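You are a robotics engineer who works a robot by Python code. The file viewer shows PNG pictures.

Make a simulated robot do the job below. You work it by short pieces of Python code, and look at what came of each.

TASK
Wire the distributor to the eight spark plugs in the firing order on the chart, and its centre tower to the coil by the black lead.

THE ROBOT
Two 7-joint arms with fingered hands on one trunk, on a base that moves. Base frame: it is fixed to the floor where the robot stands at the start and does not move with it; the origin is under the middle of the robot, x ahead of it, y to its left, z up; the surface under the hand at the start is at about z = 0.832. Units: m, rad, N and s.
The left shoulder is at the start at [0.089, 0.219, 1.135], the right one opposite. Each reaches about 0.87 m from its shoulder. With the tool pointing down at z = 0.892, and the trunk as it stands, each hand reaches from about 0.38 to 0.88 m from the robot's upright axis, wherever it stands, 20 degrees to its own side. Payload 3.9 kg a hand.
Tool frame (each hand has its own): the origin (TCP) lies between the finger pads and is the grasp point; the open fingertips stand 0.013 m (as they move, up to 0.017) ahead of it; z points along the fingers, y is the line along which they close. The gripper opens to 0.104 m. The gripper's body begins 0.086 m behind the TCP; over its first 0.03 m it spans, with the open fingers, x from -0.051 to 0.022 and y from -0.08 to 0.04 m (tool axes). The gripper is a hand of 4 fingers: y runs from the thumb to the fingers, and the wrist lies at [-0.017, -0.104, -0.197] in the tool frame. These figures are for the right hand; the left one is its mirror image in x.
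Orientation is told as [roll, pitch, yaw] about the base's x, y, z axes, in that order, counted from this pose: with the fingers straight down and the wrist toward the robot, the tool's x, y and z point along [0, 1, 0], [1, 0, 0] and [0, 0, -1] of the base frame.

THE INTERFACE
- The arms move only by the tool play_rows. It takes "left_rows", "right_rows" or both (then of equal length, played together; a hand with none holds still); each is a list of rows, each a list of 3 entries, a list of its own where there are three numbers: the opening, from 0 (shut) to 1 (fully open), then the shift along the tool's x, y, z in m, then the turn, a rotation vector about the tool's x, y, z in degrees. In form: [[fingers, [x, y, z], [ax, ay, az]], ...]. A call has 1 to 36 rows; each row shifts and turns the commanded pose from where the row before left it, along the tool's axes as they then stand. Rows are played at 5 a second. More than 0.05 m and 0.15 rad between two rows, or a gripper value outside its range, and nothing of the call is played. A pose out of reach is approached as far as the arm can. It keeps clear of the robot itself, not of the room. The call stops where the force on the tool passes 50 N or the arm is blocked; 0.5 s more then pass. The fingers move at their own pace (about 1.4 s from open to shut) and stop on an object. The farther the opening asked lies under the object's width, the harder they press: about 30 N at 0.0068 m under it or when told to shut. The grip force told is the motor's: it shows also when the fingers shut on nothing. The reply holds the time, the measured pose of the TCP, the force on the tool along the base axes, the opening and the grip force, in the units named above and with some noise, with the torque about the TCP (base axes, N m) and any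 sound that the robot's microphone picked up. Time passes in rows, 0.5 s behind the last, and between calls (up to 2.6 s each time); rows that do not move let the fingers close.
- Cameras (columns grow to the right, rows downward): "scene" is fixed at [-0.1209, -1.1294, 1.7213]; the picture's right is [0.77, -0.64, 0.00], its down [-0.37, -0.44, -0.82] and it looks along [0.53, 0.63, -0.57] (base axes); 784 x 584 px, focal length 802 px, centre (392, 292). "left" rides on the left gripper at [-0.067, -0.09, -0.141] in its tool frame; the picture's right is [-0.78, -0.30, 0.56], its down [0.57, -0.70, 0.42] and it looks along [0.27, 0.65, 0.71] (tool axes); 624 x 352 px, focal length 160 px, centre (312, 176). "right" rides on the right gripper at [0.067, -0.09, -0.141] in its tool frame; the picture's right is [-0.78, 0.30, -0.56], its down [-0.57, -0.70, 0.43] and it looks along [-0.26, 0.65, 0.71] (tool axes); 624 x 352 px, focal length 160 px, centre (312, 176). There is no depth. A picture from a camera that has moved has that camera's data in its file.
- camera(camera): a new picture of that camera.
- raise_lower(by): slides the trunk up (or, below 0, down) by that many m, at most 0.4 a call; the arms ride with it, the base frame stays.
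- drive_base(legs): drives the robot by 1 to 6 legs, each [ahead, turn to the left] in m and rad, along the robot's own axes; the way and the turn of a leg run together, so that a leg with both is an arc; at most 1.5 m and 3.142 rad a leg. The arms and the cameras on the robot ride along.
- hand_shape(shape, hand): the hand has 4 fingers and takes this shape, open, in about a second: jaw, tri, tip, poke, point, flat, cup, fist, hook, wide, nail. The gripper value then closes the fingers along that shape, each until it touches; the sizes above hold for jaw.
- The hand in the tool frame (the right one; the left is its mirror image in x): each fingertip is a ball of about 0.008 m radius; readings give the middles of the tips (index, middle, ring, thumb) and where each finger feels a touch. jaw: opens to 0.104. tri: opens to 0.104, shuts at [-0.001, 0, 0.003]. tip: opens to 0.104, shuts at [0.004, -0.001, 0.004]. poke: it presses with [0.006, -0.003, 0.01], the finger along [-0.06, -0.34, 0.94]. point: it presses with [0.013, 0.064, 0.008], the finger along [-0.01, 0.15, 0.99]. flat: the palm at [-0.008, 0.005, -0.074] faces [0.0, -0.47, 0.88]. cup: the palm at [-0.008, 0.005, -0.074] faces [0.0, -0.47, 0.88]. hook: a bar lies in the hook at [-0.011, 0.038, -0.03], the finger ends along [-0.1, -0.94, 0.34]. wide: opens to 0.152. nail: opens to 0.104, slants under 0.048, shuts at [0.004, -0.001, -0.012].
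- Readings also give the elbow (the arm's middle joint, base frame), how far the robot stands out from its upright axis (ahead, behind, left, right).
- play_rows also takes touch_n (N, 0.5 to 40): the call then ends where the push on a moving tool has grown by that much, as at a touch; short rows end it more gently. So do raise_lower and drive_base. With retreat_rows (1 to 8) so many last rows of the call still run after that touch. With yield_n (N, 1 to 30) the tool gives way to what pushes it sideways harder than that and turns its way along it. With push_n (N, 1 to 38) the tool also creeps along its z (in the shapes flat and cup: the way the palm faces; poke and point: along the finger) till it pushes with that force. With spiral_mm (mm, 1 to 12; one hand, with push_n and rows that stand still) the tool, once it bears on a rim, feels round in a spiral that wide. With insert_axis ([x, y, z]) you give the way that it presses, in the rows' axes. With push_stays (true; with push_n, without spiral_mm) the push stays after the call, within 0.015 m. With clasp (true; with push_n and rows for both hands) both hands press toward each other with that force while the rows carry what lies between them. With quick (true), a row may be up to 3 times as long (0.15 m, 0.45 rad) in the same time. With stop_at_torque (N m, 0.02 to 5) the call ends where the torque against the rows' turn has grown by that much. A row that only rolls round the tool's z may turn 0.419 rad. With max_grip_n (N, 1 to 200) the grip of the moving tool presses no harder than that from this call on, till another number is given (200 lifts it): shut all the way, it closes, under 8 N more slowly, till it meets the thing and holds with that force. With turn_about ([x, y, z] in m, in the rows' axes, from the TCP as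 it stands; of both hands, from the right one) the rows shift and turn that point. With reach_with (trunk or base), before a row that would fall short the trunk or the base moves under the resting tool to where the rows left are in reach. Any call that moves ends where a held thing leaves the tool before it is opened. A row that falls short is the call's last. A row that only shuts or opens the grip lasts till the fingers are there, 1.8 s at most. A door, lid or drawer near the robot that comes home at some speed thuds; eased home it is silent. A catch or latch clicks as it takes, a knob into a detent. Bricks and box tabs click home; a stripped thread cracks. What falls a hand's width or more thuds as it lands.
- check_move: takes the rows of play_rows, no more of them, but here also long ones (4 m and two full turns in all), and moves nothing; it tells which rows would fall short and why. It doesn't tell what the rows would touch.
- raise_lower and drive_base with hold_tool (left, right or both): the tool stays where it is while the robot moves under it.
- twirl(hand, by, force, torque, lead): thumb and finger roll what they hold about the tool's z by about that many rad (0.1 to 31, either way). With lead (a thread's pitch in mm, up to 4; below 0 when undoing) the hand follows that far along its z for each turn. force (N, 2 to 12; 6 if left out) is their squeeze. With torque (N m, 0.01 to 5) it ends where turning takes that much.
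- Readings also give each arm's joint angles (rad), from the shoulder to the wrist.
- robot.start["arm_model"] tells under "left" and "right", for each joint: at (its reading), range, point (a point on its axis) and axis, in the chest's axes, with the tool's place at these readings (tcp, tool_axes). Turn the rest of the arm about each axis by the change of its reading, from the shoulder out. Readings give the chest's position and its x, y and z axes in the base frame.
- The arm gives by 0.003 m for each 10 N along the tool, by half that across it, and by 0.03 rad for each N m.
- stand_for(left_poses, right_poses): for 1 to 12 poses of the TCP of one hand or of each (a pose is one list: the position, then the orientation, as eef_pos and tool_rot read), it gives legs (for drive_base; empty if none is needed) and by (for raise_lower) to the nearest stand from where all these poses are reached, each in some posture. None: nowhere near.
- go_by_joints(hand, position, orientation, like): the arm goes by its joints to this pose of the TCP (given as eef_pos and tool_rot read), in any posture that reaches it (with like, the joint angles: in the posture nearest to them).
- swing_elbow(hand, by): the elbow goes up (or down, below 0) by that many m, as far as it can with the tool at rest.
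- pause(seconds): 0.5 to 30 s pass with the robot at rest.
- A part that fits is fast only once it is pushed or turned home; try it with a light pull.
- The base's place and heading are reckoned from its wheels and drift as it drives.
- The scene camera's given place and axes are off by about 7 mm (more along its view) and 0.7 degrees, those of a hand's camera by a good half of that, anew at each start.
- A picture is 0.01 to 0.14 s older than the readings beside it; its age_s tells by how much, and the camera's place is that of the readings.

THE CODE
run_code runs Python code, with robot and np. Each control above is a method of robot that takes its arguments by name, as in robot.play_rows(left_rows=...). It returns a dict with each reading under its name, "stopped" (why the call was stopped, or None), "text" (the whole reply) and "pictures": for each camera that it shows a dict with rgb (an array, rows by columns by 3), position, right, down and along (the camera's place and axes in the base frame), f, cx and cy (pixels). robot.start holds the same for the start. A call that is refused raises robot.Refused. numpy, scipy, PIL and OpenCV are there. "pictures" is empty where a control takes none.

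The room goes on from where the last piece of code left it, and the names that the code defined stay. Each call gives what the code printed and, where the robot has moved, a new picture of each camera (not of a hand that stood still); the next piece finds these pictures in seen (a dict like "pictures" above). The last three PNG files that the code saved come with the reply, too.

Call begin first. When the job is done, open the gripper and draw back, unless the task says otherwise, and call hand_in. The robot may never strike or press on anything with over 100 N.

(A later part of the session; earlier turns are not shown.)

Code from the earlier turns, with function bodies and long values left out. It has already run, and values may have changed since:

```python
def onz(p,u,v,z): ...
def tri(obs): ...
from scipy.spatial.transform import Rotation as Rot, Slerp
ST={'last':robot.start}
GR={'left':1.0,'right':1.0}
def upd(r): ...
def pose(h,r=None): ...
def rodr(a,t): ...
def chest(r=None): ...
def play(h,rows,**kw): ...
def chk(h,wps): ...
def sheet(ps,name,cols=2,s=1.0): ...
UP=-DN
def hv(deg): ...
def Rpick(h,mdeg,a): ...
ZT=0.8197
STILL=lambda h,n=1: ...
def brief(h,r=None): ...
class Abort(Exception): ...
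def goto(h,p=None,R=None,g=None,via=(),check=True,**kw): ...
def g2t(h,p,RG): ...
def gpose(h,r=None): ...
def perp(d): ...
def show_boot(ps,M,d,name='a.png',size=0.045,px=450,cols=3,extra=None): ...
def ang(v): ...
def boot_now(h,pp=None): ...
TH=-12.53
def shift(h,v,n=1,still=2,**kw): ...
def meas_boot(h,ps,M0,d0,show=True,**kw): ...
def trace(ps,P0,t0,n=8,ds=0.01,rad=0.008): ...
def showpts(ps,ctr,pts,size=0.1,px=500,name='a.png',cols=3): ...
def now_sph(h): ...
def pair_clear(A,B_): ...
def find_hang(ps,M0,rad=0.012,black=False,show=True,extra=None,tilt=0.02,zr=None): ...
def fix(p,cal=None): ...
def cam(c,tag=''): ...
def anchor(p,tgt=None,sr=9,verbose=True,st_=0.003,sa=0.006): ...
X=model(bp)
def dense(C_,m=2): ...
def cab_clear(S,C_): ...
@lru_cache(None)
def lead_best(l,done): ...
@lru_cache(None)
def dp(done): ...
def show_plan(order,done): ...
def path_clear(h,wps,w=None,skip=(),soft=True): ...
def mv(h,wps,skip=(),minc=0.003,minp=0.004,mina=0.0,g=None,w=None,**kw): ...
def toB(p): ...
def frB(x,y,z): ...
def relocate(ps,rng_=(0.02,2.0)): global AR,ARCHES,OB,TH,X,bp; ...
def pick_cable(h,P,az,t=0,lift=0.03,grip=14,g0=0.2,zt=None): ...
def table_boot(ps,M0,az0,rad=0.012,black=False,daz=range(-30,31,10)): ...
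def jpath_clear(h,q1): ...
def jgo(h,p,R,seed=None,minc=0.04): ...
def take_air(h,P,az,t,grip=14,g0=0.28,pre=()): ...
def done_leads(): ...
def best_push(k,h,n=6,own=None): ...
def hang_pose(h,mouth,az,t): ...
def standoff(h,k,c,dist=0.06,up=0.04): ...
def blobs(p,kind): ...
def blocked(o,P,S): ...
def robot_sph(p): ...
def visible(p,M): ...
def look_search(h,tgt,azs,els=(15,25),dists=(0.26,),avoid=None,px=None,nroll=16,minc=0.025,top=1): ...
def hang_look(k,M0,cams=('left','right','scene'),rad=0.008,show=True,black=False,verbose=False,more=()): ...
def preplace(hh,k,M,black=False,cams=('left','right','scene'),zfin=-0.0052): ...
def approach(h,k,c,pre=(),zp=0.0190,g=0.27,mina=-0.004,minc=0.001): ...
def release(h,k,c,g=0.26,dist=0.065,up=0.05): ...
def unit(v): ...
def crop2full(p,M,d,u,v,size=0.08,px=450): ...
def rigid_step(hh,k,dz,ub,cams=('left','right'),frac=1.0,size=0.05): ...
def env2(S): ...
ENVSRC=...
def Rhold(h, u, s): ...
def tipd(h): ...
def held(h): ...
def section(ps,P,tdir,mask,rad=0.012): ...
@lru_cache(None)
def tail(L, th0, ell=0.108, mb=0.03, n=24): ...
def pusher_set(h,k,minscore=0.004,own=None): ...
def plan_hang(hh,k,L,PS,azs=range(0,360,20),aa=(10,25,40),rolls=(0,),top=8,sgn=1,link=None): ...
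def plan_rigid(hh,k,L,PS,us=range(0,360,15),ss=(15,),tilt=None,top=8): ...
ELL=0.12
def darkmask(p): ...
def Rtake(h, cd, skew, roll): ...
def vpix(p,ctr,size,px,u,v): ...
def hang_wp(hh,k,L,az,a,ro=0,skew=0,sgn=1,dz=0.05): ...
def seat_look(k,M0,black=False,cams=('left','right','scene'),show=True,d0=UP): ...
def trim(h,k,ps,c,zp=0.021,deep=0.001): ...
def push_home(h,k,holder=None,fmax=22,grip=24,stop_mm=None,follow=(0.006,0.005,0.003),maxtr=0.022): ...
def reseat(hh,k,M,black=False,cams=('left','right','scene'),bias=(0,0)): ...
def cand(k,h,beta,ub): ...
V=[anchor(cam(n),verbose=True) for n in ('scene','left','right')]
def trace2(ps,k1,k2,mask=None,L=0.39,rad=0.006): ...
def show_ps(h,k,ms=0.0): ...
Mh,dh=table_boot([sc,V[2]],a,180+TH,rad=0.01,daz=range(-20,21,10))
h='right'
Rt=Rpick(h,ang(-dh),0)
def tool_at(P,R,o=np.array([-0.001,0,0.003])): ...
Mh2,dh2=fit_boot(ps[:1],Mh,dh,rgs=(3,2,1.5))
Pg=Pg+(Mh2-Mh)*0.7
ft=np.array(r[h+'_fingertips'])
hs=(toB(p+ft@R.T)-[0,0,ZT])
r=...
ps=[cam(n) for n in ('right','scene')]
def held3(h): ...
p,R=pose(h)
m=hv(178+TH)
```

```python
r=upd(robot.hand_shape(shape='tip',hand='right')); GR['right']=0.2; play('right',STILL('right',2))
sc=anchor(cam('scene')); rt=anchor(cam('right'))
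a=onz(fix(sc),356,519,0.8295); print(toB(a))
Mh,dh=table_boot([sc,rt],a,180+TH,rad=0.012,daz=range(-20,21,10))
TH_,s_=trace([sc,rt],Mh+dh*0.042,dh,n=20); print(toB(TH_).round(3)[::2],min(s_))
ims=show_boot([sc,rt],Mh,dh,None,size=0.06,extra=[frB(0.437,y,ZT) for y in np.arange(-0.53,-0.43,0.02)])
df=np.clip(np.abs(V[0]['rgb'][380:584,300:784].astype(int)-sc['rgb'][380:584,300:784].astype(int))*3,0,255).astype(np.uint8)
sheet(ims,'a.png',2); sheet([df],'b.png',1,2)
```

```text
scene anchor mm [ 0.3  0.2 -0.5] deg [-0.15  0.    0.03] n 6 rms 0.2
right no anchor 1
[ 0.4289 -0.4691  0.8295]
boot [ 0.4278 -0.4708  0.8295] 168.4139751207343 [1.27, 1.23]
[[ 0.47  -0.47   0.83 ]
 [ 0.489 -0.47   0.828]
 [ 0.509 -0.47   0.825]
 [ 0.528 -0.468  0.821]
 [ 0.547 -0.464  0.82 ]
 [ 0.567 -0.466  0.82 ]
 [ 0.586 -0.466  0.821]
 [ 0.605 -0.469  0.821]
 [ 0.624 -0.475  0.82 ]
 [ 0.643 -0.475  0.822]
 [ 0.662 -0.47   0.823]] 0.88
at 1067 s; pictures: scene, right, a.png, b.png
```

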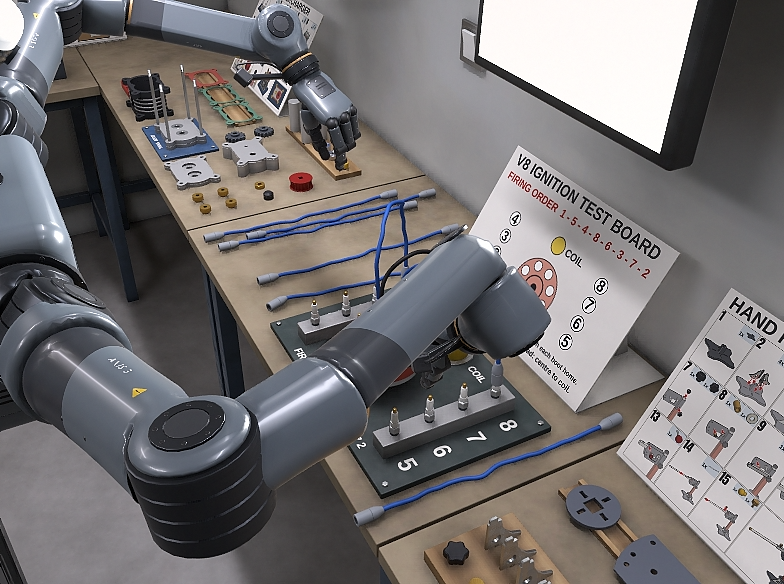

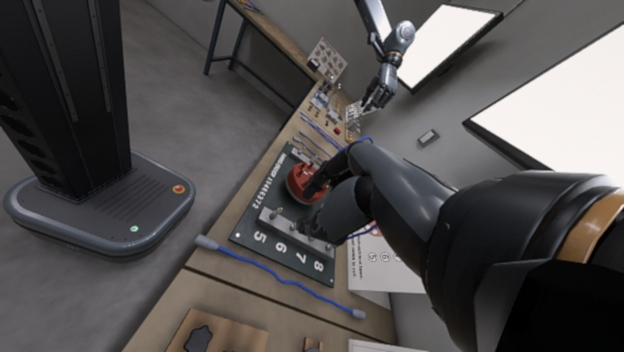

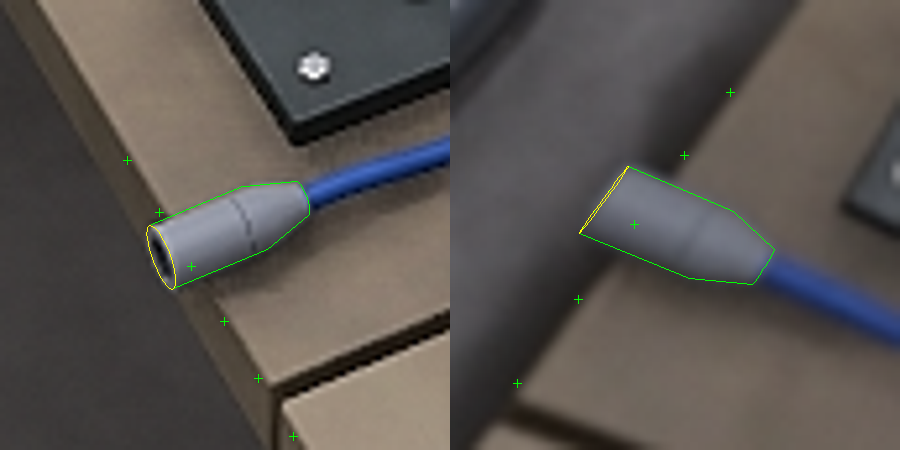

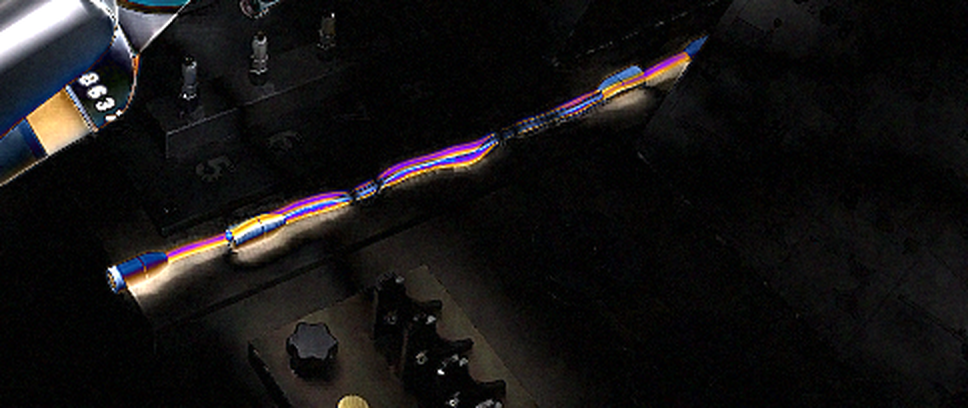

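```python
ENVSRC=ENVSRC.replace("[0.437,-2,0.77]","[0.439,-2,0.77]").replace("[0.475,-0.45,0.8]","[0.478,-0.448,0.8]"); exec(ENVSRC,globals())
print('base',toB(np.r_[chest()[0][:2],0]) if isinstance(chest(),tuple) else chest())
for az in (180,170,160):
  for a in (0,-15):
    w=[g2t('right',frB(x,y,ZT+0.012),Rpick('right',az+TH,a)) for x,y in ((0.44,-0.47),(0.37,-0.475),(0.29,-0.48))]
    print('R',az,a,chk('right',w).split('\n')[0][:160])
for az in (180,195,210):
  for a in (0,15):
    for ro in (0,20):
        RG=rodr(hv(az+TH),np.radians(ro))@Rpick('left',az+TH,a); w=[g2t('left',frB(0.48,-0.2,1.2),RG),g2t('left',frB(0.422,-0.47,1.0),RG),g2t('left',frB(0.422,-0.475,ZT+0.008),RG)]
        print('L',az,a,ro,path_clear('left',w,w=0.025),chk('left',w).split('\n')[0][:100])
```

```text
base [ 0.0366 -0.2231  0.    ]
R 180 0 every row is in reach
R 180 -15 every row is in reach
R 170 0 every row is in reach
R 170 -15 every row is in reach
R 160 0 every row is in reach
R 160 -15 every row is in reach
L 180 0 0 (0.0091, 'table', 0.0047, 0.22, 0.0928, 'T3') every row is in reach
L 180 0 20 (0.0073, 'table', 0.0123, 0.44, 0.0937, 'T3') every row is in reach
L 180 15 0 (0.0091, 'table', -0.016, 0.36, 0.0928, 'T3') every row is in reach
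L 180 15 20 (0.0068, 'table', -0.0078, 0.55, 0.0903, 'C') every row is in reach
L 195 0 0 (0.0042, 'table', 0.0035, 0.05, 0.092, 'T3') left hand would fall short: row 2 (row 2: the arm would meet the robot's body; short by 0.029 m and 
L 195 0 20 (0.0098, 'table', 0.0199, 0.18, 0.093, 'T3') every row is in reach
L 195 15 0 (0.0042, 'table', -0.0142, 0.12, 0.0921, 'T3') every row is in reach
L 195 15 20 (0.0097, 'table', 0.0026, 0.44, 0.0931, 'T3') every row is in reach
L 210 0 0 (0.0006, 'table', 0.007, -0.01, 0.0913, 'T3') left hand would fall short: row 2 (row 2: the arm would meet the robot's body; short by 0.059 m and 
L 210 0 20 (0.0075, 'table', 0.0294, -0.01, 0.0924, 'T3') every row is in reach
L 210 15 0 (0.0005, 'table', -0.0065, 0.05, 0.0915, 'T3') every row is in reach
L 210 15 20 (0.0073, 'table', 0.0167, 0.06, 0.0926, 'T3') every row is in reach
at 1067 s; pictures: scene
```

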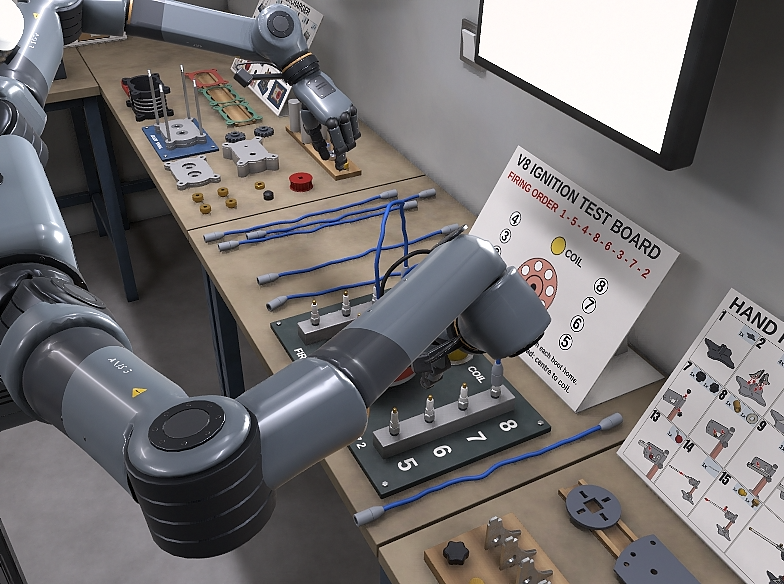

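```python
h='right'; RGp=Rpick(h,ang(-dh),0); Pg=Mh+dh*0.012; Pg[2]=ZT+0.0098
mv(h,[g2t(h,Pg+UP*0.12,RGp),g2t(h,Pg+UP*0.022,RGp)],g=0.28,exact=True,step=0.02)
r=goto(h,*g2t(h,Pg-UP*0.002,RGp),step=0.003,touch_n=3.5,quiet=True); print(gpose(h)[0][2]-ZT)
GR[h]=0.0; r=play(h,STILL(h,4),max_grip_n=12); print(r[h+'_grip_width'],r.get(h+'_touch'))
assert 0.009<r[h+'_grip_width']<0.018
shift(h,UP*0.004,1,1)
r=shift(h,hv(TH+182)*0.075,8,2,touch_n=5); print(r['stopped'],r[h+'_grip_width'],r.get(h+'_touch'))
assert r[h+'_grip_width']>0.009
r=shift(h,hv(TH+182)*0.078,8,3,touch_n=5); print(r['stopped'],r[h+'_grip_width'],r.get(h+'_touch')); brief(h)
RGl=rodr(hv(180+TH),np.radians(15))@Rpick('left',180+TH,10); Pt=frB(0.422,-0.474,ZT+0.008)
mv('left',[g2t('left',frB(0.48,-0.2,1.2),RGl),g2t('left',Pt-RGl[:,2]*0.12+hv(TH)*0.03,RGl)],g=0.27,step=0.03,minp=0.01)
ps=[anchor(cam(n),verbose=False) for n in ('scene','left','right')]
gr=gpose('right')[0]; TH_,s_=trace(ps[:2],gr+hv(TH)*0.03,hv(TH),n=15); print(toB(TH_).round(3)[::2],s_)
showpts(ps,Pt,TH_,0.13,600)
```

```text
right p=[0.3324, -0.5548, 0.8324] rpy=[ 0.2  0.2 64.5] F=[-0.2, -0.9, 1.4] w=0.0286 gf=0.0 q=[0.52, 1.56, -1.07, 2.15, 1.84, -0.59, -0.94] STOP:stopped in row 11 (right hand): the force on the tool changed by as much as was asked; the commanded pose now  {'right_touch': [None, None, None, [0.0007, -0.0271, 0.0128]]}
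0.009218443631558548
0.0144 [[0.006, 0.0069, 0.0021], None, None, [0.0003, -0.0101, 0.0039]]
None 0.0143 [[0.0058, 0.0067, 0.0024], None, None, [0.0018, -0.0087, 0.0045]]
None 0.0136 [[0.0073, 0.008, 0.0025], None, None, [0.002, -0.0095, 0.0037]]
right p=[0.183, -0.5267, 0.8376] rpy=[ 0.3 -0.1 64.6] F=[0.23, -0.18, -0.38] w=0.0136 gf=12.5 q=[-0.23, 1.94, -0.64, 2.53, 1.83, -0.25, -1.04] {'right_touch': [[0.0073, 0.008, 0.0025], None, None, [0.002, -0.0095, 0.0037]]}
[[ 0.319 -0.477  0.834]
 [ 0.338 -0.473  0.832]
 [ 0.357 -0.472  0.828]
 [ 0.377 -0.469  0.826]
 [ 0.396 -0.467  0.825]
 [ 0.416 -0.468  0.825]
 [ 0.436 -0.468  0.825]
 [ 0.456 -0.471  0.824]] [0.46, 0.47, 0.67, 0.94, 0.96, 0.95, 0.95, 0.95, 0.95, 0.96, 0.97, 0.95, 0.93, 0.93, 0.9]
at 1090 s; pictures: scene, right, left, a.png
```

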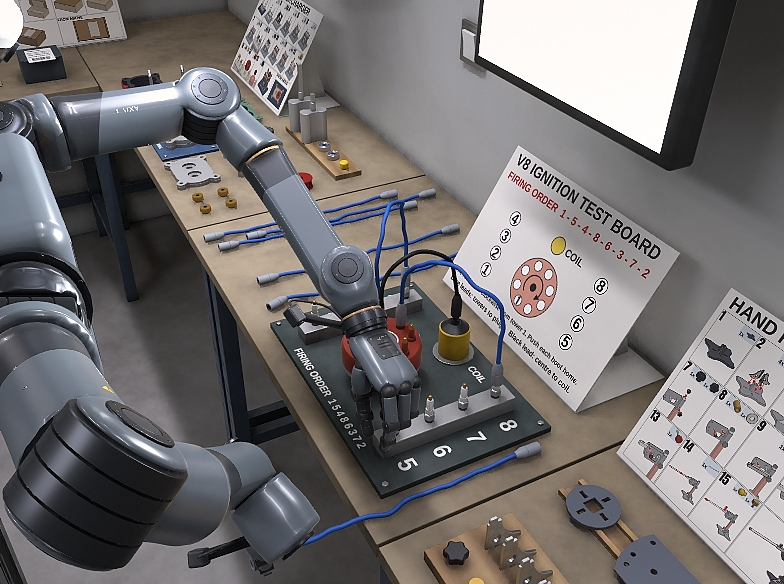

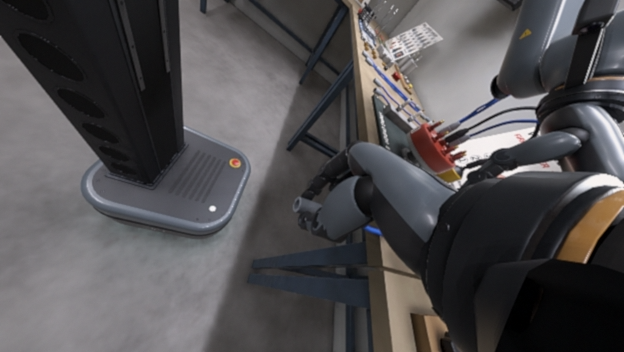

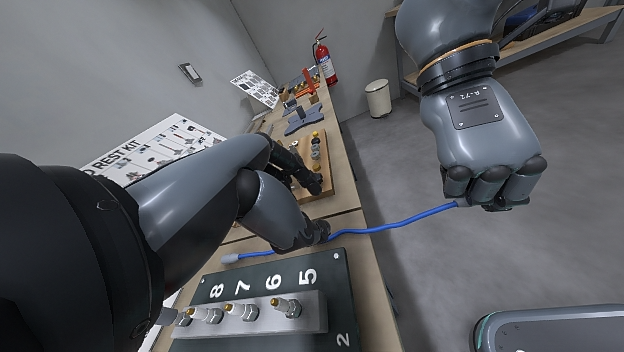

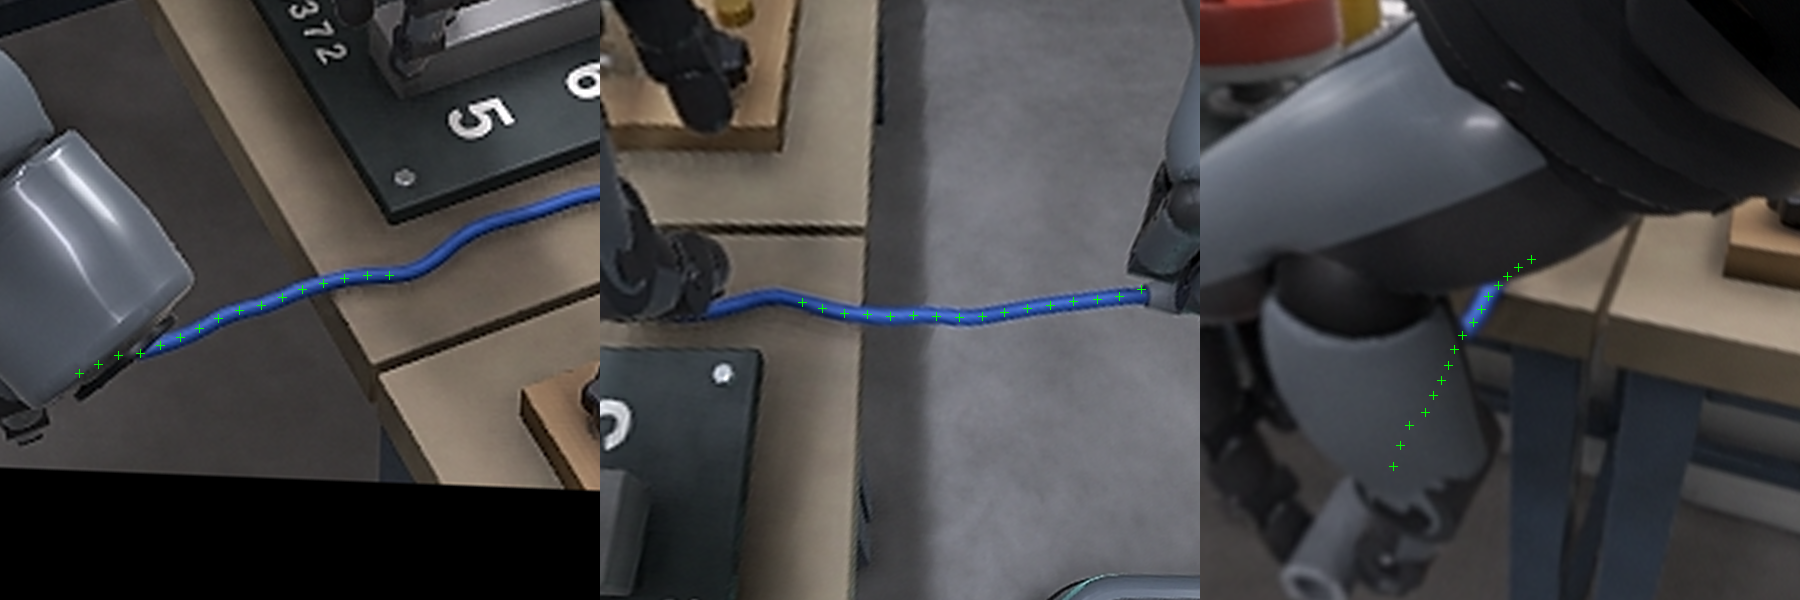

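```python
def take_at(h,Pt,RG,deep=0.002,g0=0.25,grip=14,minp=0.004,pre=()):
    z=RG[:,2]
    mv(h,list(pre)+[g2t(h,Pt-z*0.05,RG),g2t(h,Pt-z*0.018,RG)],g=g0,exact=True,step=0.015,minp=minp,minc=0.001)
    mv(h,[g2t(h,Pt+z*deep,RG)],step=0.004,exact=True,minp=minp,minc=-0.002,touch_n=3)
    a0=cam(h); print('err mm',((gpose(h)[0]-Pt-z*deep)*1000).round(1))
    GR[h]=0.0; r=play(h,STILL(h,4),max_grip_n=grip); print('tipd',tipd(h),r[h+'_fingertips'][0],r[h+'_fingertips'][3],r.get(h+'_touch'))
    shift(h,UP*0.012,3,4); print('tipd',tipd(h))
    g_=gpose(h)[0]; sheet(showpts([a0],Pt,[Pt],0.05,500,None)+showpts([cam(h),cam('scene')],g_,[g_],0.05,500,None),'a.png',3); held(h)
i=np.abs(toB(TH_)[:,0]-0.419).argmin(); Pt=TH_[i]+hv(TH)*(0.419-toB(TH_[i])[0]); print(toB(Pt))
take_at('left',Pt,RGl)
```

```text
[ 0.419  -0.4678  0.8251]
err mm [ 0.5 -0.1 -2.5]
tipd 0.0179 [-0.0071, 0.0066, 0.0049] [0.0002, -0.0097, 0.0039] None
tipd 0.0179
at 1101 s; pictures: scene, left, a.png
```

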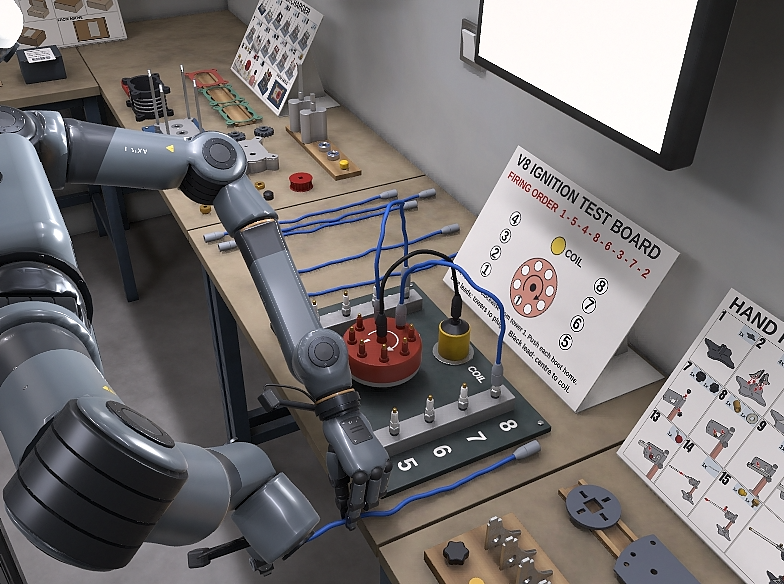

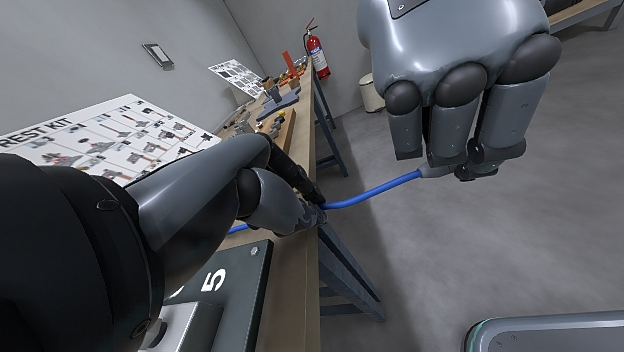

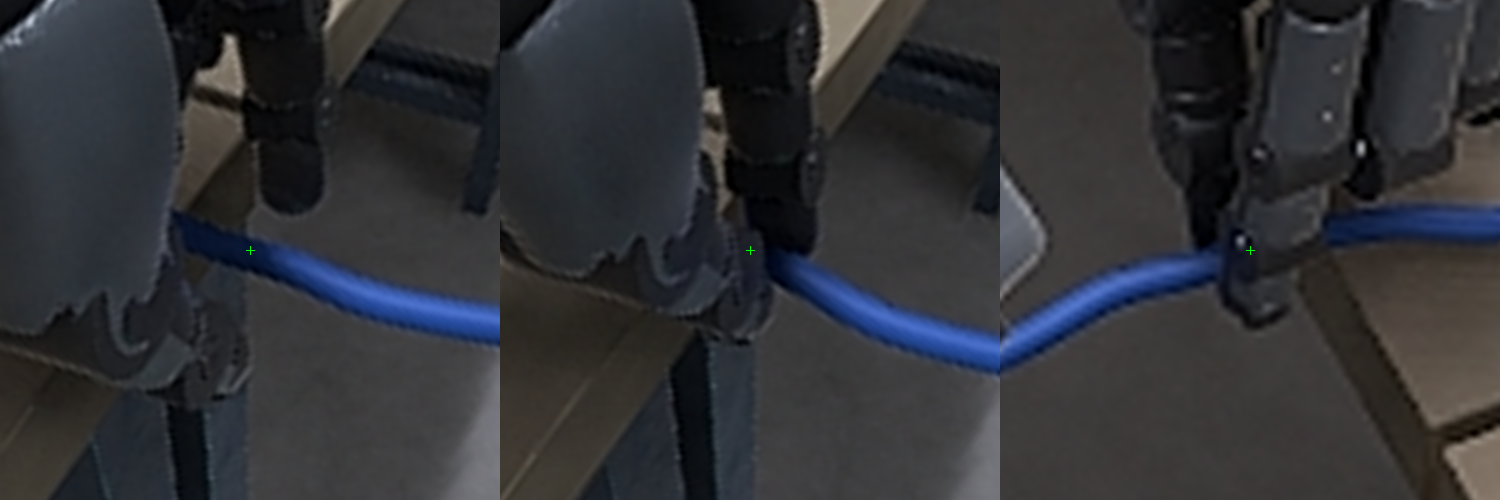

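```python
GR['right']=0.3; play('right',STILL('right',3)); gr,RGr=gpose('right')
mv('right',[g2t('right',gr+UP*0.04,RGr),g2t('right',frB(0.36,-0.64,0.98),RGr),g2t('right',frB(0.52,-0.70,1.05),Rpick('right',140+TH,0))],step=0.025); held('left')
def lift_hold(h,wps):
    for P_,RG_ in wps:
        r=mv(h,[g2t(h,P_,RG_)],step=0.012,astep=0.06,touch_n=4); print(tipd(h),r[h+'_fingertips'][0],r[h+'_fingertips'][3]); held(h)
lift_hold('left',[(frB(0.44,-0.468,0.90),Rpick('left',180+TH,18)),(frB(0.48,-0.468,1.0),Rpick('left',180+TH,28)),(frB(0.51,-0.465,1.1),Rpick('left',180+TH,35)),(frB(0.52,-0.46,1.22),Rpick('left',180+TH,38))])
play('left',STILL('left',5))
ps=[anchor(cam(n),verbose=False) for n in ('scene','left','right')]; gl=gpose('left')[0]
showpts(ps,gl-UP*0.13+hv(TH)*0.02,[gl],0.24,600)
```

```text
0.0179 [-0.0071, 0.0066, 0.0049] [0.0002, -0.0097, 0.0039]
0.0179 [-0.0071, 0.0066, 0.0049] [0.0002, -0.0097, 0.0039]
0.0179 [-0.0071, 0.0066, 0.0049] [0.0002, -0.0097, 0.0039]
0.0179 [-0.0071, 0.0066, 0.0049] [0.0002, -0.0097, 0.0039]
at 1129 s; pictures: scene, right, left, a.png
```

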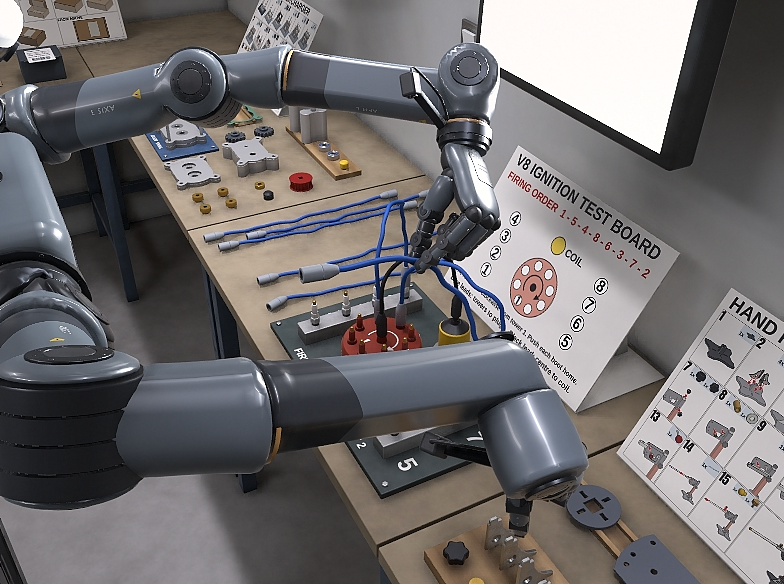

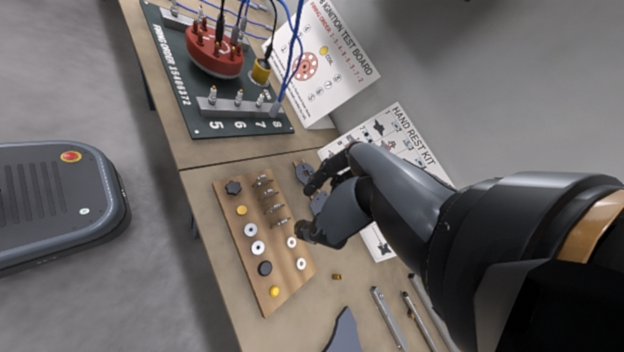

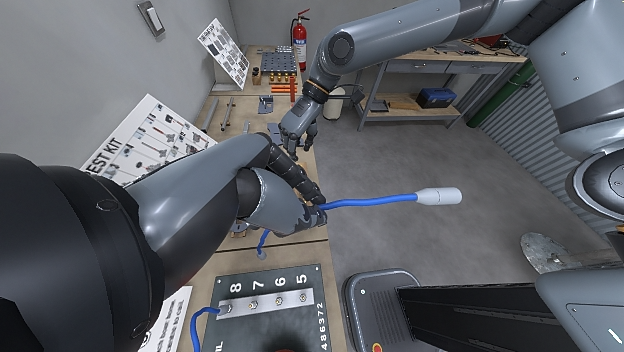

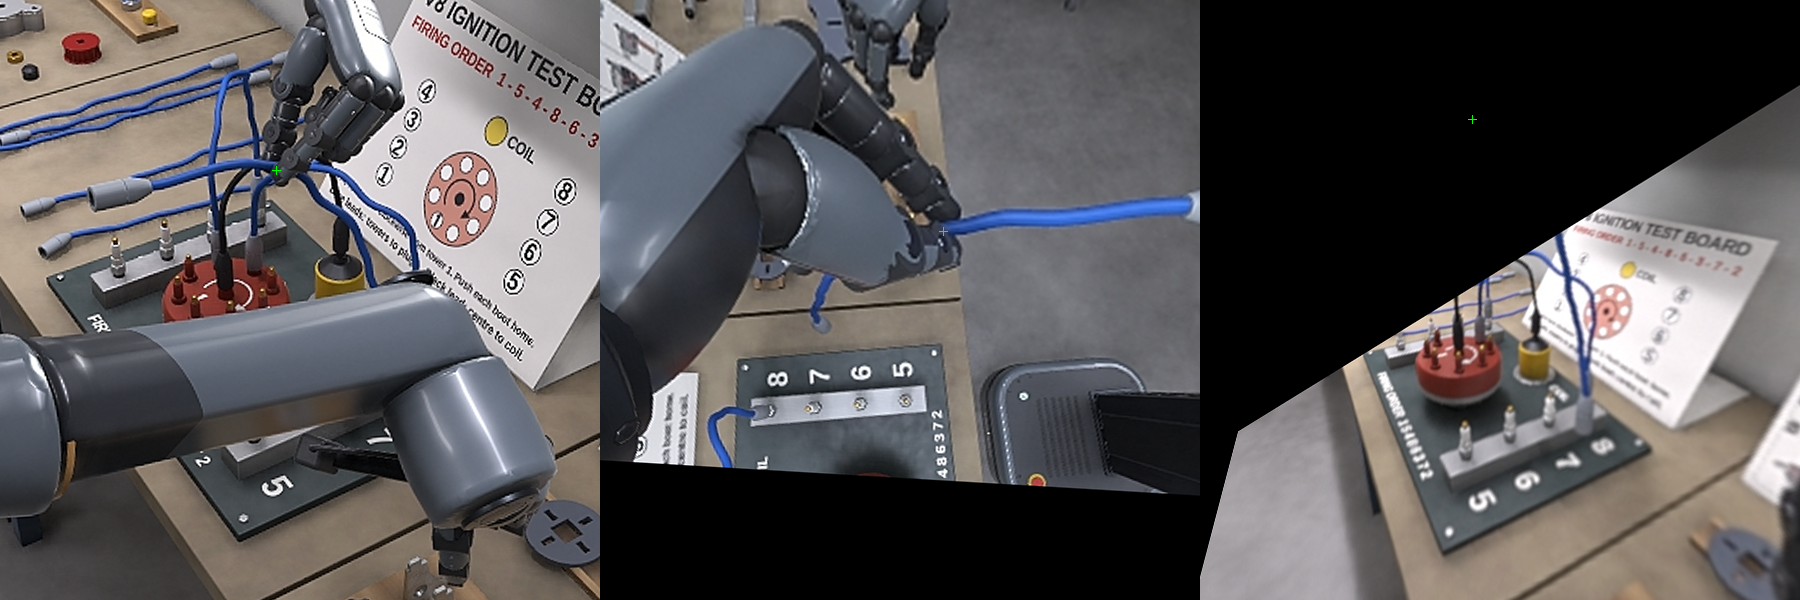

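```python
ctr=gl-UP*0.13+hv(TH)*0.02
Mg=tri([vpix(ps[1],ctr,0.24,600,822-600,328),vpix(ps[2],ctr,0.24,600,1586-1200,432)]); print(toB(Mg))
M1,_=find_hang(ps[1:],Mg,rad=0.012,show=False); off=toB(M1+UP*0.042)-toB(gl); print('junction offset',off)
for t0 in (-10,-20,-30): print(t0,tail(0.288,t0,ELL)[0][-1].round(3))
f0,f1=fix(ps[0]),fix(ps[1]); Ms=tri([(f0,301,275),(f1,461,196)]); Js=tri([(f0,338,268),(f1,417,197)])
Ms,ds_=meas_boot('left',ps[:2],Ms,unit(Js-Ms),show=False,rgs=(3,2,1.5)); 
sheet(show_boot(ps[1:],M1,UP,None)+show_boot(ps[:2],Ms,ds_,None),'a.png',4)
```

```text
[ 0.6345 -0.4682  0.928 ]
hang [ 0.5141 -0.5908  0.9328] [0.001  0.0006 1.    ] [1.04, 0.92] [1.04, 0.93]
junction offset [ 0.1117 -0.0107 -0.2456]
-10 [ 0.128 -0.243]
-20 [ 0.113 -0.254]
-30 [ 0.098 -0.263]
mouth [ 0.2726 -0.5194  1.2416] axis [ 0.9602 -0.2752 -0.0487] in tool [-0.1224 -0.0357  0.0723] [ 0.782   0.2457 -0.5729]
at 1129 s; pictures: a.png
```

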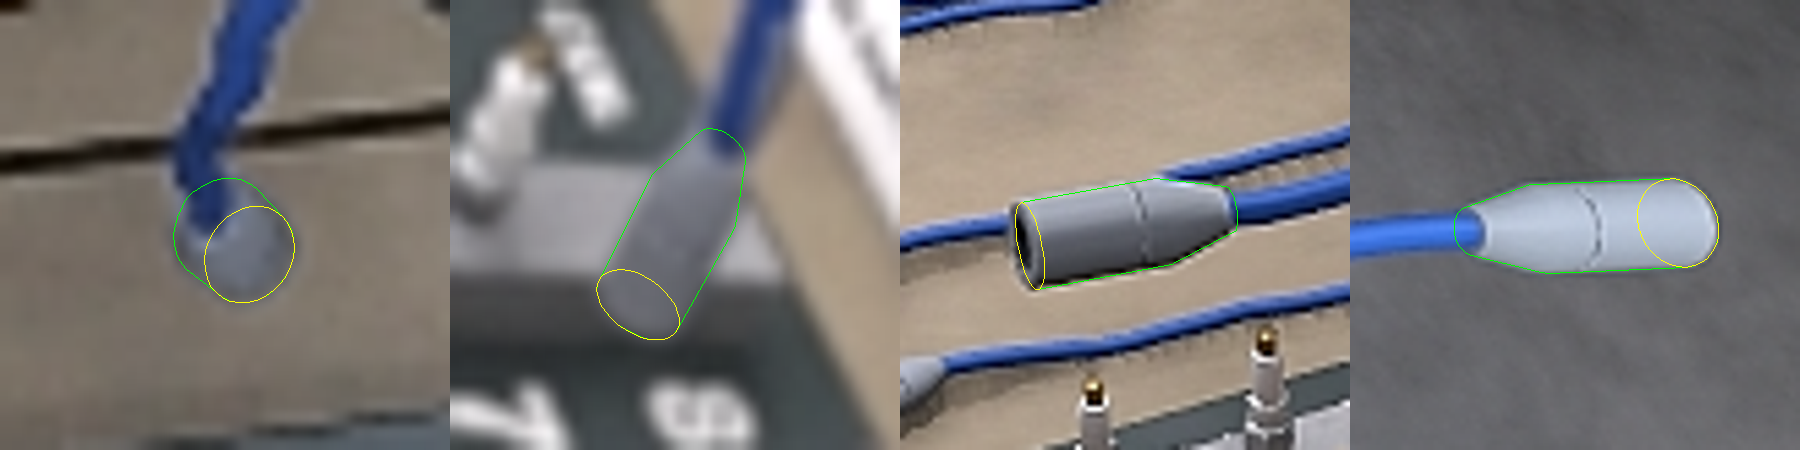

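```python
def hang_to(hh,mouth,az,a,off,az0):
    o=Rot.from_euler('z',az-az0,degrees=True).apply(off); return g2t(hh,np.array(mouth)-o,Rpick(hh,az+TH,a))
k='T5'; OFF=M1-gl; AZ0=180
PS5=pusher_set('right','T5',0.003)
a1=plan_hang('left','T5',0.28,PS5,azs=range(210,271,15),aa=(20,),rolls=(0,),skew=18,sgn=1,top=5)
wps=[hang_to('left',frB(0.625,-0.465,0.975),180,38,OFF,AZ0),hang_to('left',frB(0.625,-0.36,0.975),215,38,OFF,AZ0),hang_to('left',X[k]+frB(-0.008,-0.02,0.028)-frB(0,0,0),235,38,OFF,AZ0)]
mv('left',wps,step=0.01,astep=0.05,touch_n=4); held('left')
line=np.linspace(X[k]+UP*0.03,gpose('left')[0],20)
c=cand('T5','right',33,270)
mv('right',[standoff('right',k,c,0.26,0.08)],step=0.03)
pr,Rr=look_search('right',X[k]+UP*0.015,(270,285,300),els=(15,25,35),dists=(0.26,0.32),avoid=line)
mv('right',[(pr,Rr)],step=0.025,minc=0.012,mina=0.01)
M,ps=hang_look(k,X[k]+frB(-0.008,-0.02,0.028)-frB(0,0,0),rad=0.015,verbose=True)
```

```text
9.9 az255 a20 ro0 mg0.67 env159 ar136 tail-ar11 | push 33,270 mg0.63 ar2 env8 pair51 tail17 q[1.5, 0.7, -1.0, 1.8, 1.2, -1.2, 1.6]
9.9 az270 a20 ro0 mg0.72 env141 ar134 tail-ar8 | push 33,270 mg0.63 ar2 env8 pair68 tail17 q[1.5, 0.7, -1.1, 1.8, 1.1, -1.2, 1.9]
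9.8 az240 a20 ro0 mg0.67 env169 ar140 tail-ar14 | push 33,270 mg0.63 ar2 env8 pair42 tail18 q[1.4, 0.7, -0.9, 1.8, 1.4, -1.2, 1.3]
9.8 az225 a20 ro0 mg0.71 env177 ar145 tail-ar15 | push 33,270 mg0.63 ar2 env8 pair40 tail17 q[1.3, 0.7, -0.7, 1.8, 1.6, -1.3, 1.0]
9.8 az210 a20 ro0 mg0.58 env184 ar150 tail-ar16 | push 33,270 mg0.63 ar2 env8 pair44 tail11 q[1.3, 0.7, -0.6, 1.7, 1.8, -1.4, 0.7]
[(270, 25, np.float64(0.0), 0.92), (270, 35, np.float64(0.0), 0.98), (270, 25, np.float64(0.0), 0.9), (270, 35, np.float64(0.0), 0.89), (270, 35, np.float64(0.0), 1.01)]
left anchor mm [1.7 0.2 0.5] deg [ 0.03 -0.11 -0.03] n 4 rms 0.17
right anchor mm [-0.6 -0.7  0.9] deg [0.12 0.05 0.  ] n 10 rms 0.31
scene anchor mm [ 0.3  0.1 -0.1] deg [-0.04  0.02  0.03] n 11 rms 0.16
using ['right', 'scene'] hang [ 0.5547 -0.3895  0.9668] [0.0281 0.0033 0.9996] [0.94, 0.99] [0.94, 1.0]
  rel mm [-15.4 -18.6  30.3]
at 1143 s; pictures: scene, right, left, a.png
```

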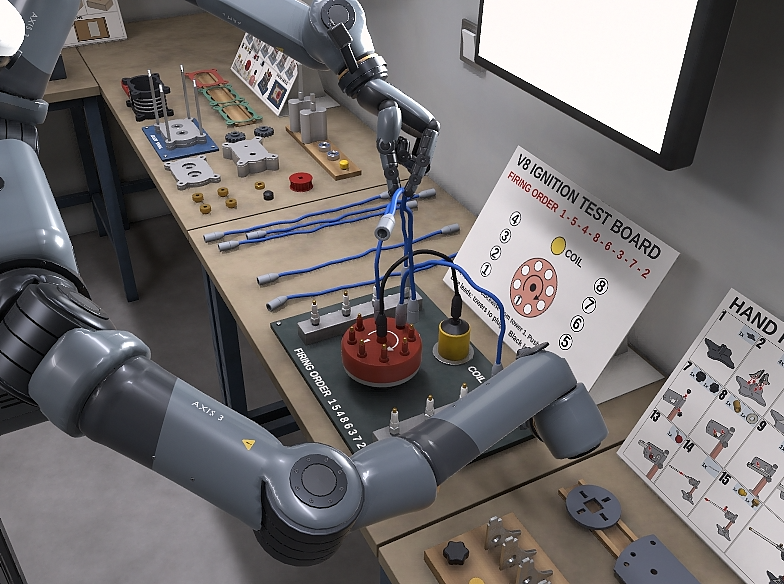

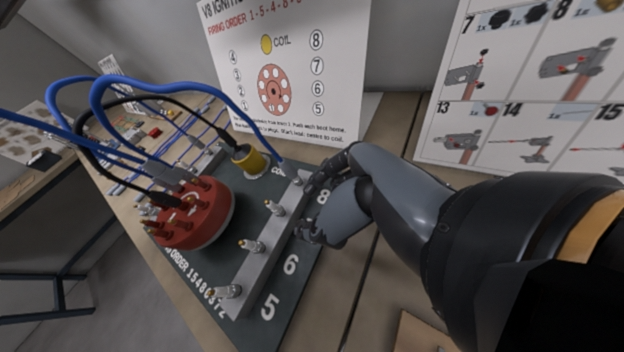

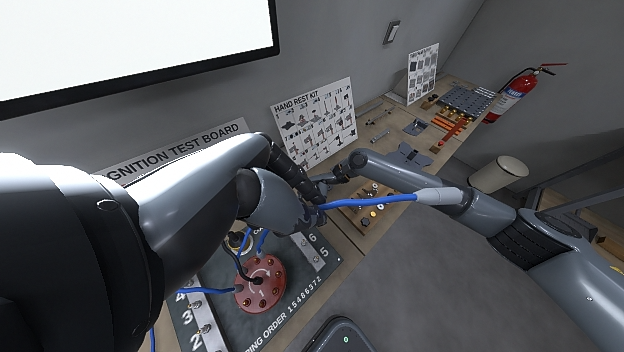

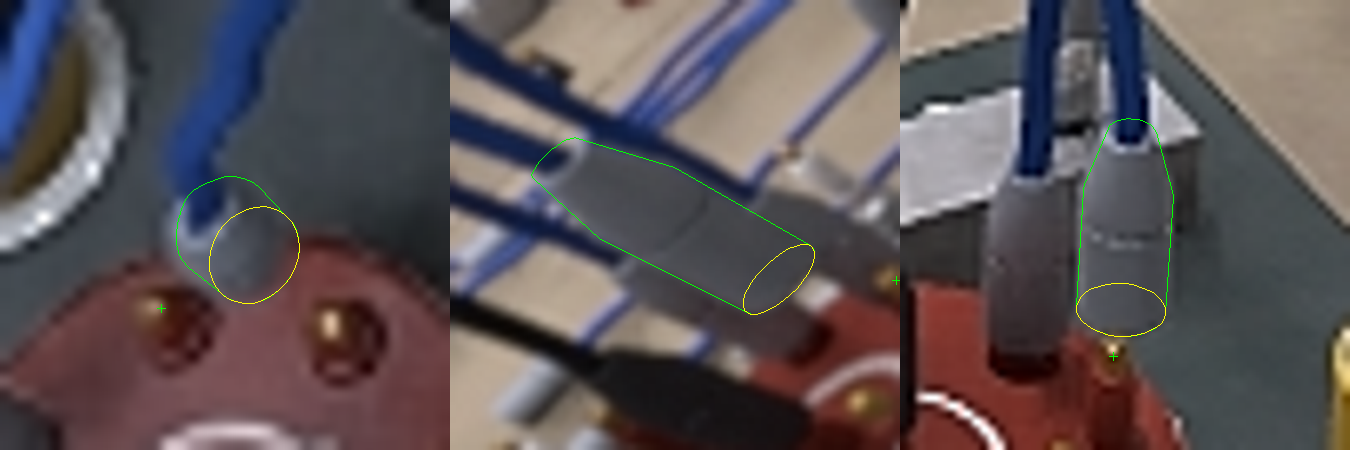

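```python
_vis=visible; FORCE={'left'}
def visible(p,M): return True if p['cam'] in FORCE else _vis(p,M)
M,ps=hang_look(k,M,rad=0.006,show=False)
dv=X[k]+UP*0.016-M; shift('left',dv*[1,1,0.3],8,1); shift('left',dv*[0,0,0.7],4,6)
M,ps=hang_look(k,X[k]+UP*0.016,rad=0.007,show=False)
M=preplace('left',k,M); held('left')
M,d,ps=seat_look(k,X[k]-UP*0.005,show=False); sheet(show_boot(ps,M,d,None,extra=[X[k]]),'b.png',3)
```

```text
using ['left', 'right', 'scene'] hang [ 0.5549 -0.3892  0.9668] [0.0323 0.0407 0.9987] [0.63, 0.95, 1.01] [0.67, 0.95, 1.01]
  rel mm [-15.2 -18.3  30.3]
using ['left', 'right', 'scene'] hang [ 0.5717 -0.3712  0.9519] [ 0.0019 -0.0032  1.    ] [0.64, 0.91, 0.95] [0.64, 0.95, 0.95]
  rel mm [ 1.7 -0.3 15.4]
using ['left', 'right', 'scene'] hang [ 0.5707 -0.3706  0.9444] [-0.0019  0.0004  1.    ] [0.65, 0.9, 1.0] [0.65, 0.91, 1.0]
  rel mm [0.6 0.3 7.9]
using ['left', 'right', 'scene'] hang [ 0.5703 -0.3705  0.9316] [ 0.0002 -0.0005  1.    ] [0.66, 0.84, 0.96] [0.66, 0.87, 1.01]
  rel mm [ 0.2  0.4 -4.9]
mouth rel [ 0.5  1.  -4.7] top rel [-0.2 -0.4 37.2] [0.7, 0.85, 0.97] ['left', 'right', 'scene']
at 1152 s; pictures: scene, left, a.png, b.png
```

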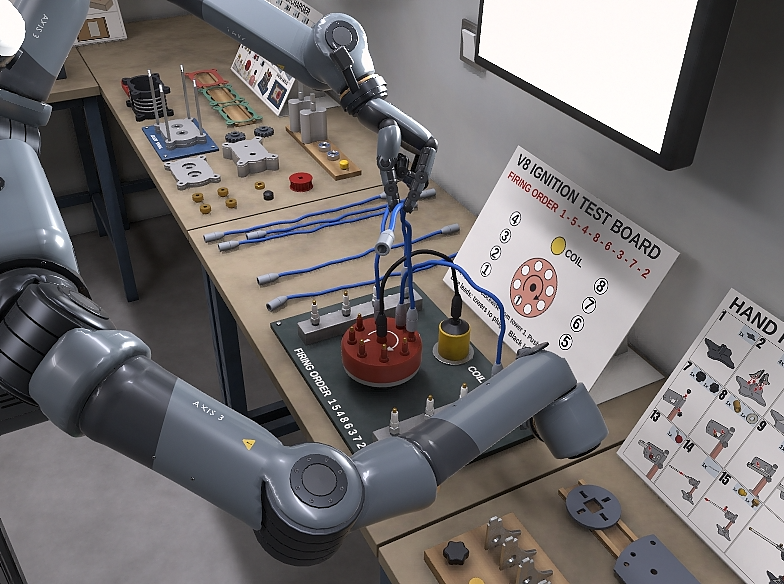

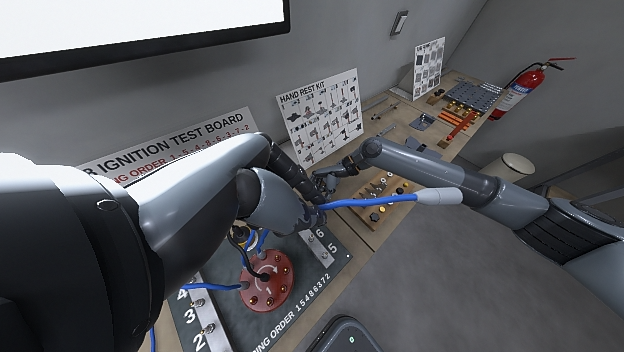

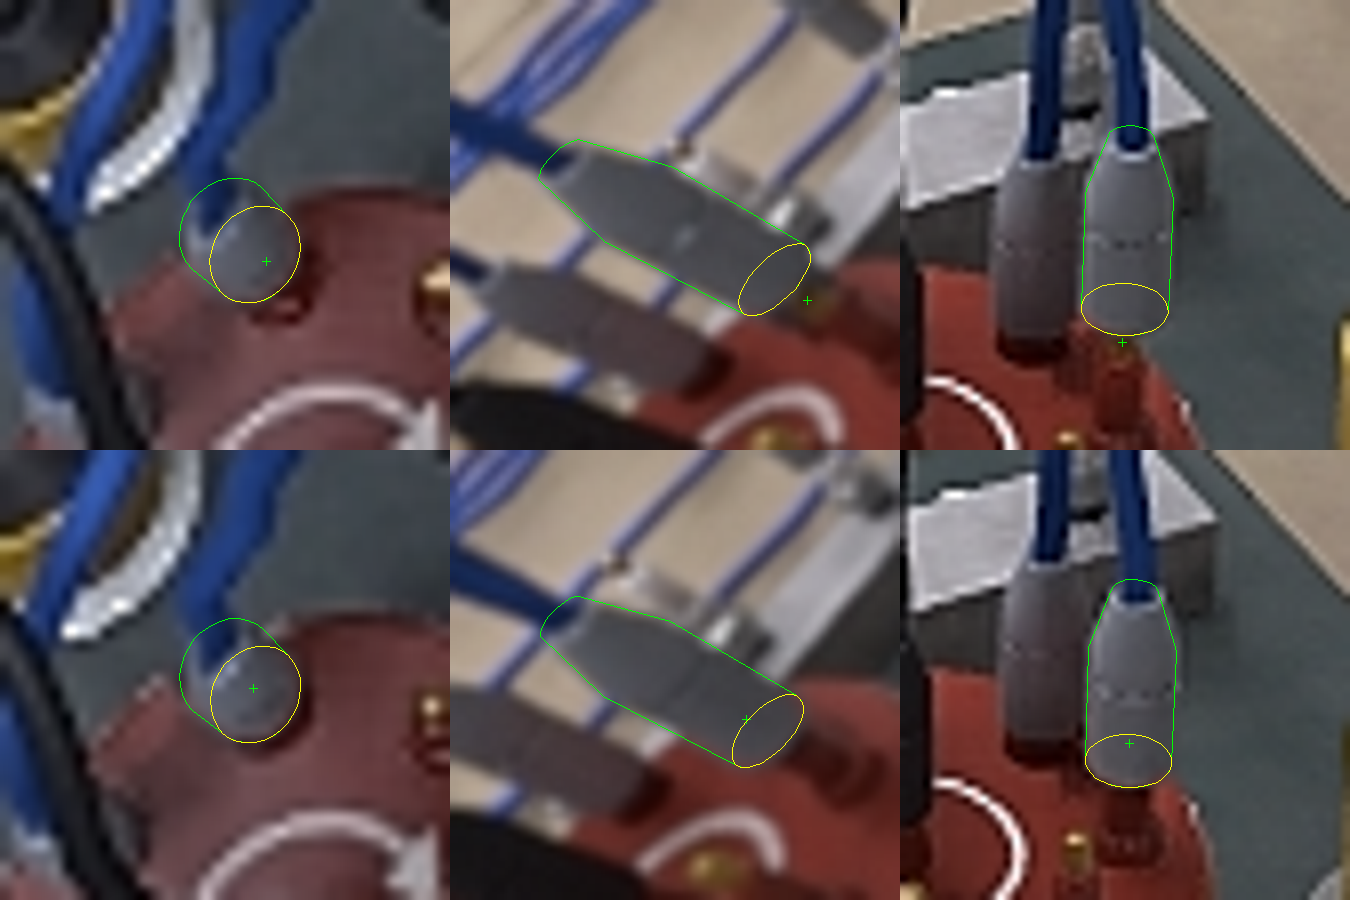

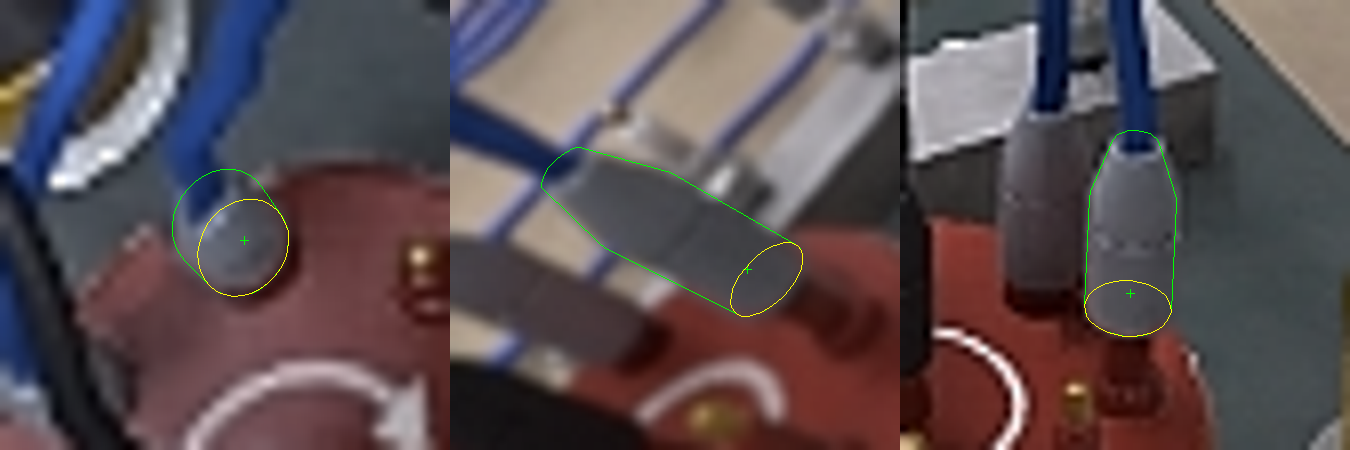

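```python
def live_cable(hh,k,ps,n=22):
    T_,s_=trace(ps,X[k]+UP*0.038,UP,n=n,rad=0.006); g_=gpose(hh)[0]; good=np.cumprod(np.array(s_)>0.5).sum(); T_=T_[:good+1]
    return dense(np.vstack([T_,np.linspace(T_[-1],g_,8)[1:]]))
def rank(h,k,hh,extra,ms=0.0,top=8):
    SL=now_sph(hh); res=[]
    for s,c,S,ac,ec in pusher_set(h,k,ms):
        pc=pair_clear(S,SL); tc=min(cab_clear(S,e) for e in extra); res.append((min(s,pc*0.5,(tc+0.008)*0.6)+0.002*min(c['mg'],0.6),c,ac,ec,pc,tc))
    res.sort(key=lambda x:-x[0])
    for s,c,ac,ec,pc,tc in res[:top]: print(c['beta'],c['ub'],'mg',round(c['mg'],2),'ar',round(ac*1e3),'env',round(ec*1e3),'pair',round(pc*1e3),'own',round(tc*1e3))
    return [r[1] for r in res]
LC=live_cable('left',k,ps[1:]); Ms,ds_=boot_now('left'); stick=np.linspace(Ms,gpose('left')[0],15)
cs=rank('right',k,'left',[LC[6:],stick])
c=cand('T5','right',42,270)
ps=approach('right',k,c,pre=[standoff('right',k,c,0.12,0.05)],zp=0.0225)
```

```text
33 270 mg 0.63 ar 2 env 8 pair 40 own 8
42 270 mg 0.62 ar 9 env 7 pair 41 own 14
52 260 mg 0.59 ar 11 env 6 pair 55 own 28
25 270 mg 0.66 ar -2 env 7 pair 21 own 7
42 260 mg 0.6 ar 10 env 6 pair 43 own 22
42 280 mg 0.67 ar -4 env 5 pair 44 own 8
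52 270 mg 0.63 ar 15 env 5 pair 57 own 25
33 260 mg 0.63 ar 9 env 5 pair 43 own 18
right anchor mm [-0.4  1.8 -0.9] deg [0.01 0.02 0.08] n 8 rms 0.23
pinch rel [ 1.5  1.5 21.4] [ 1.   3.4 20.5] None
at 1161 s; pictures: scene, right, a.png
```

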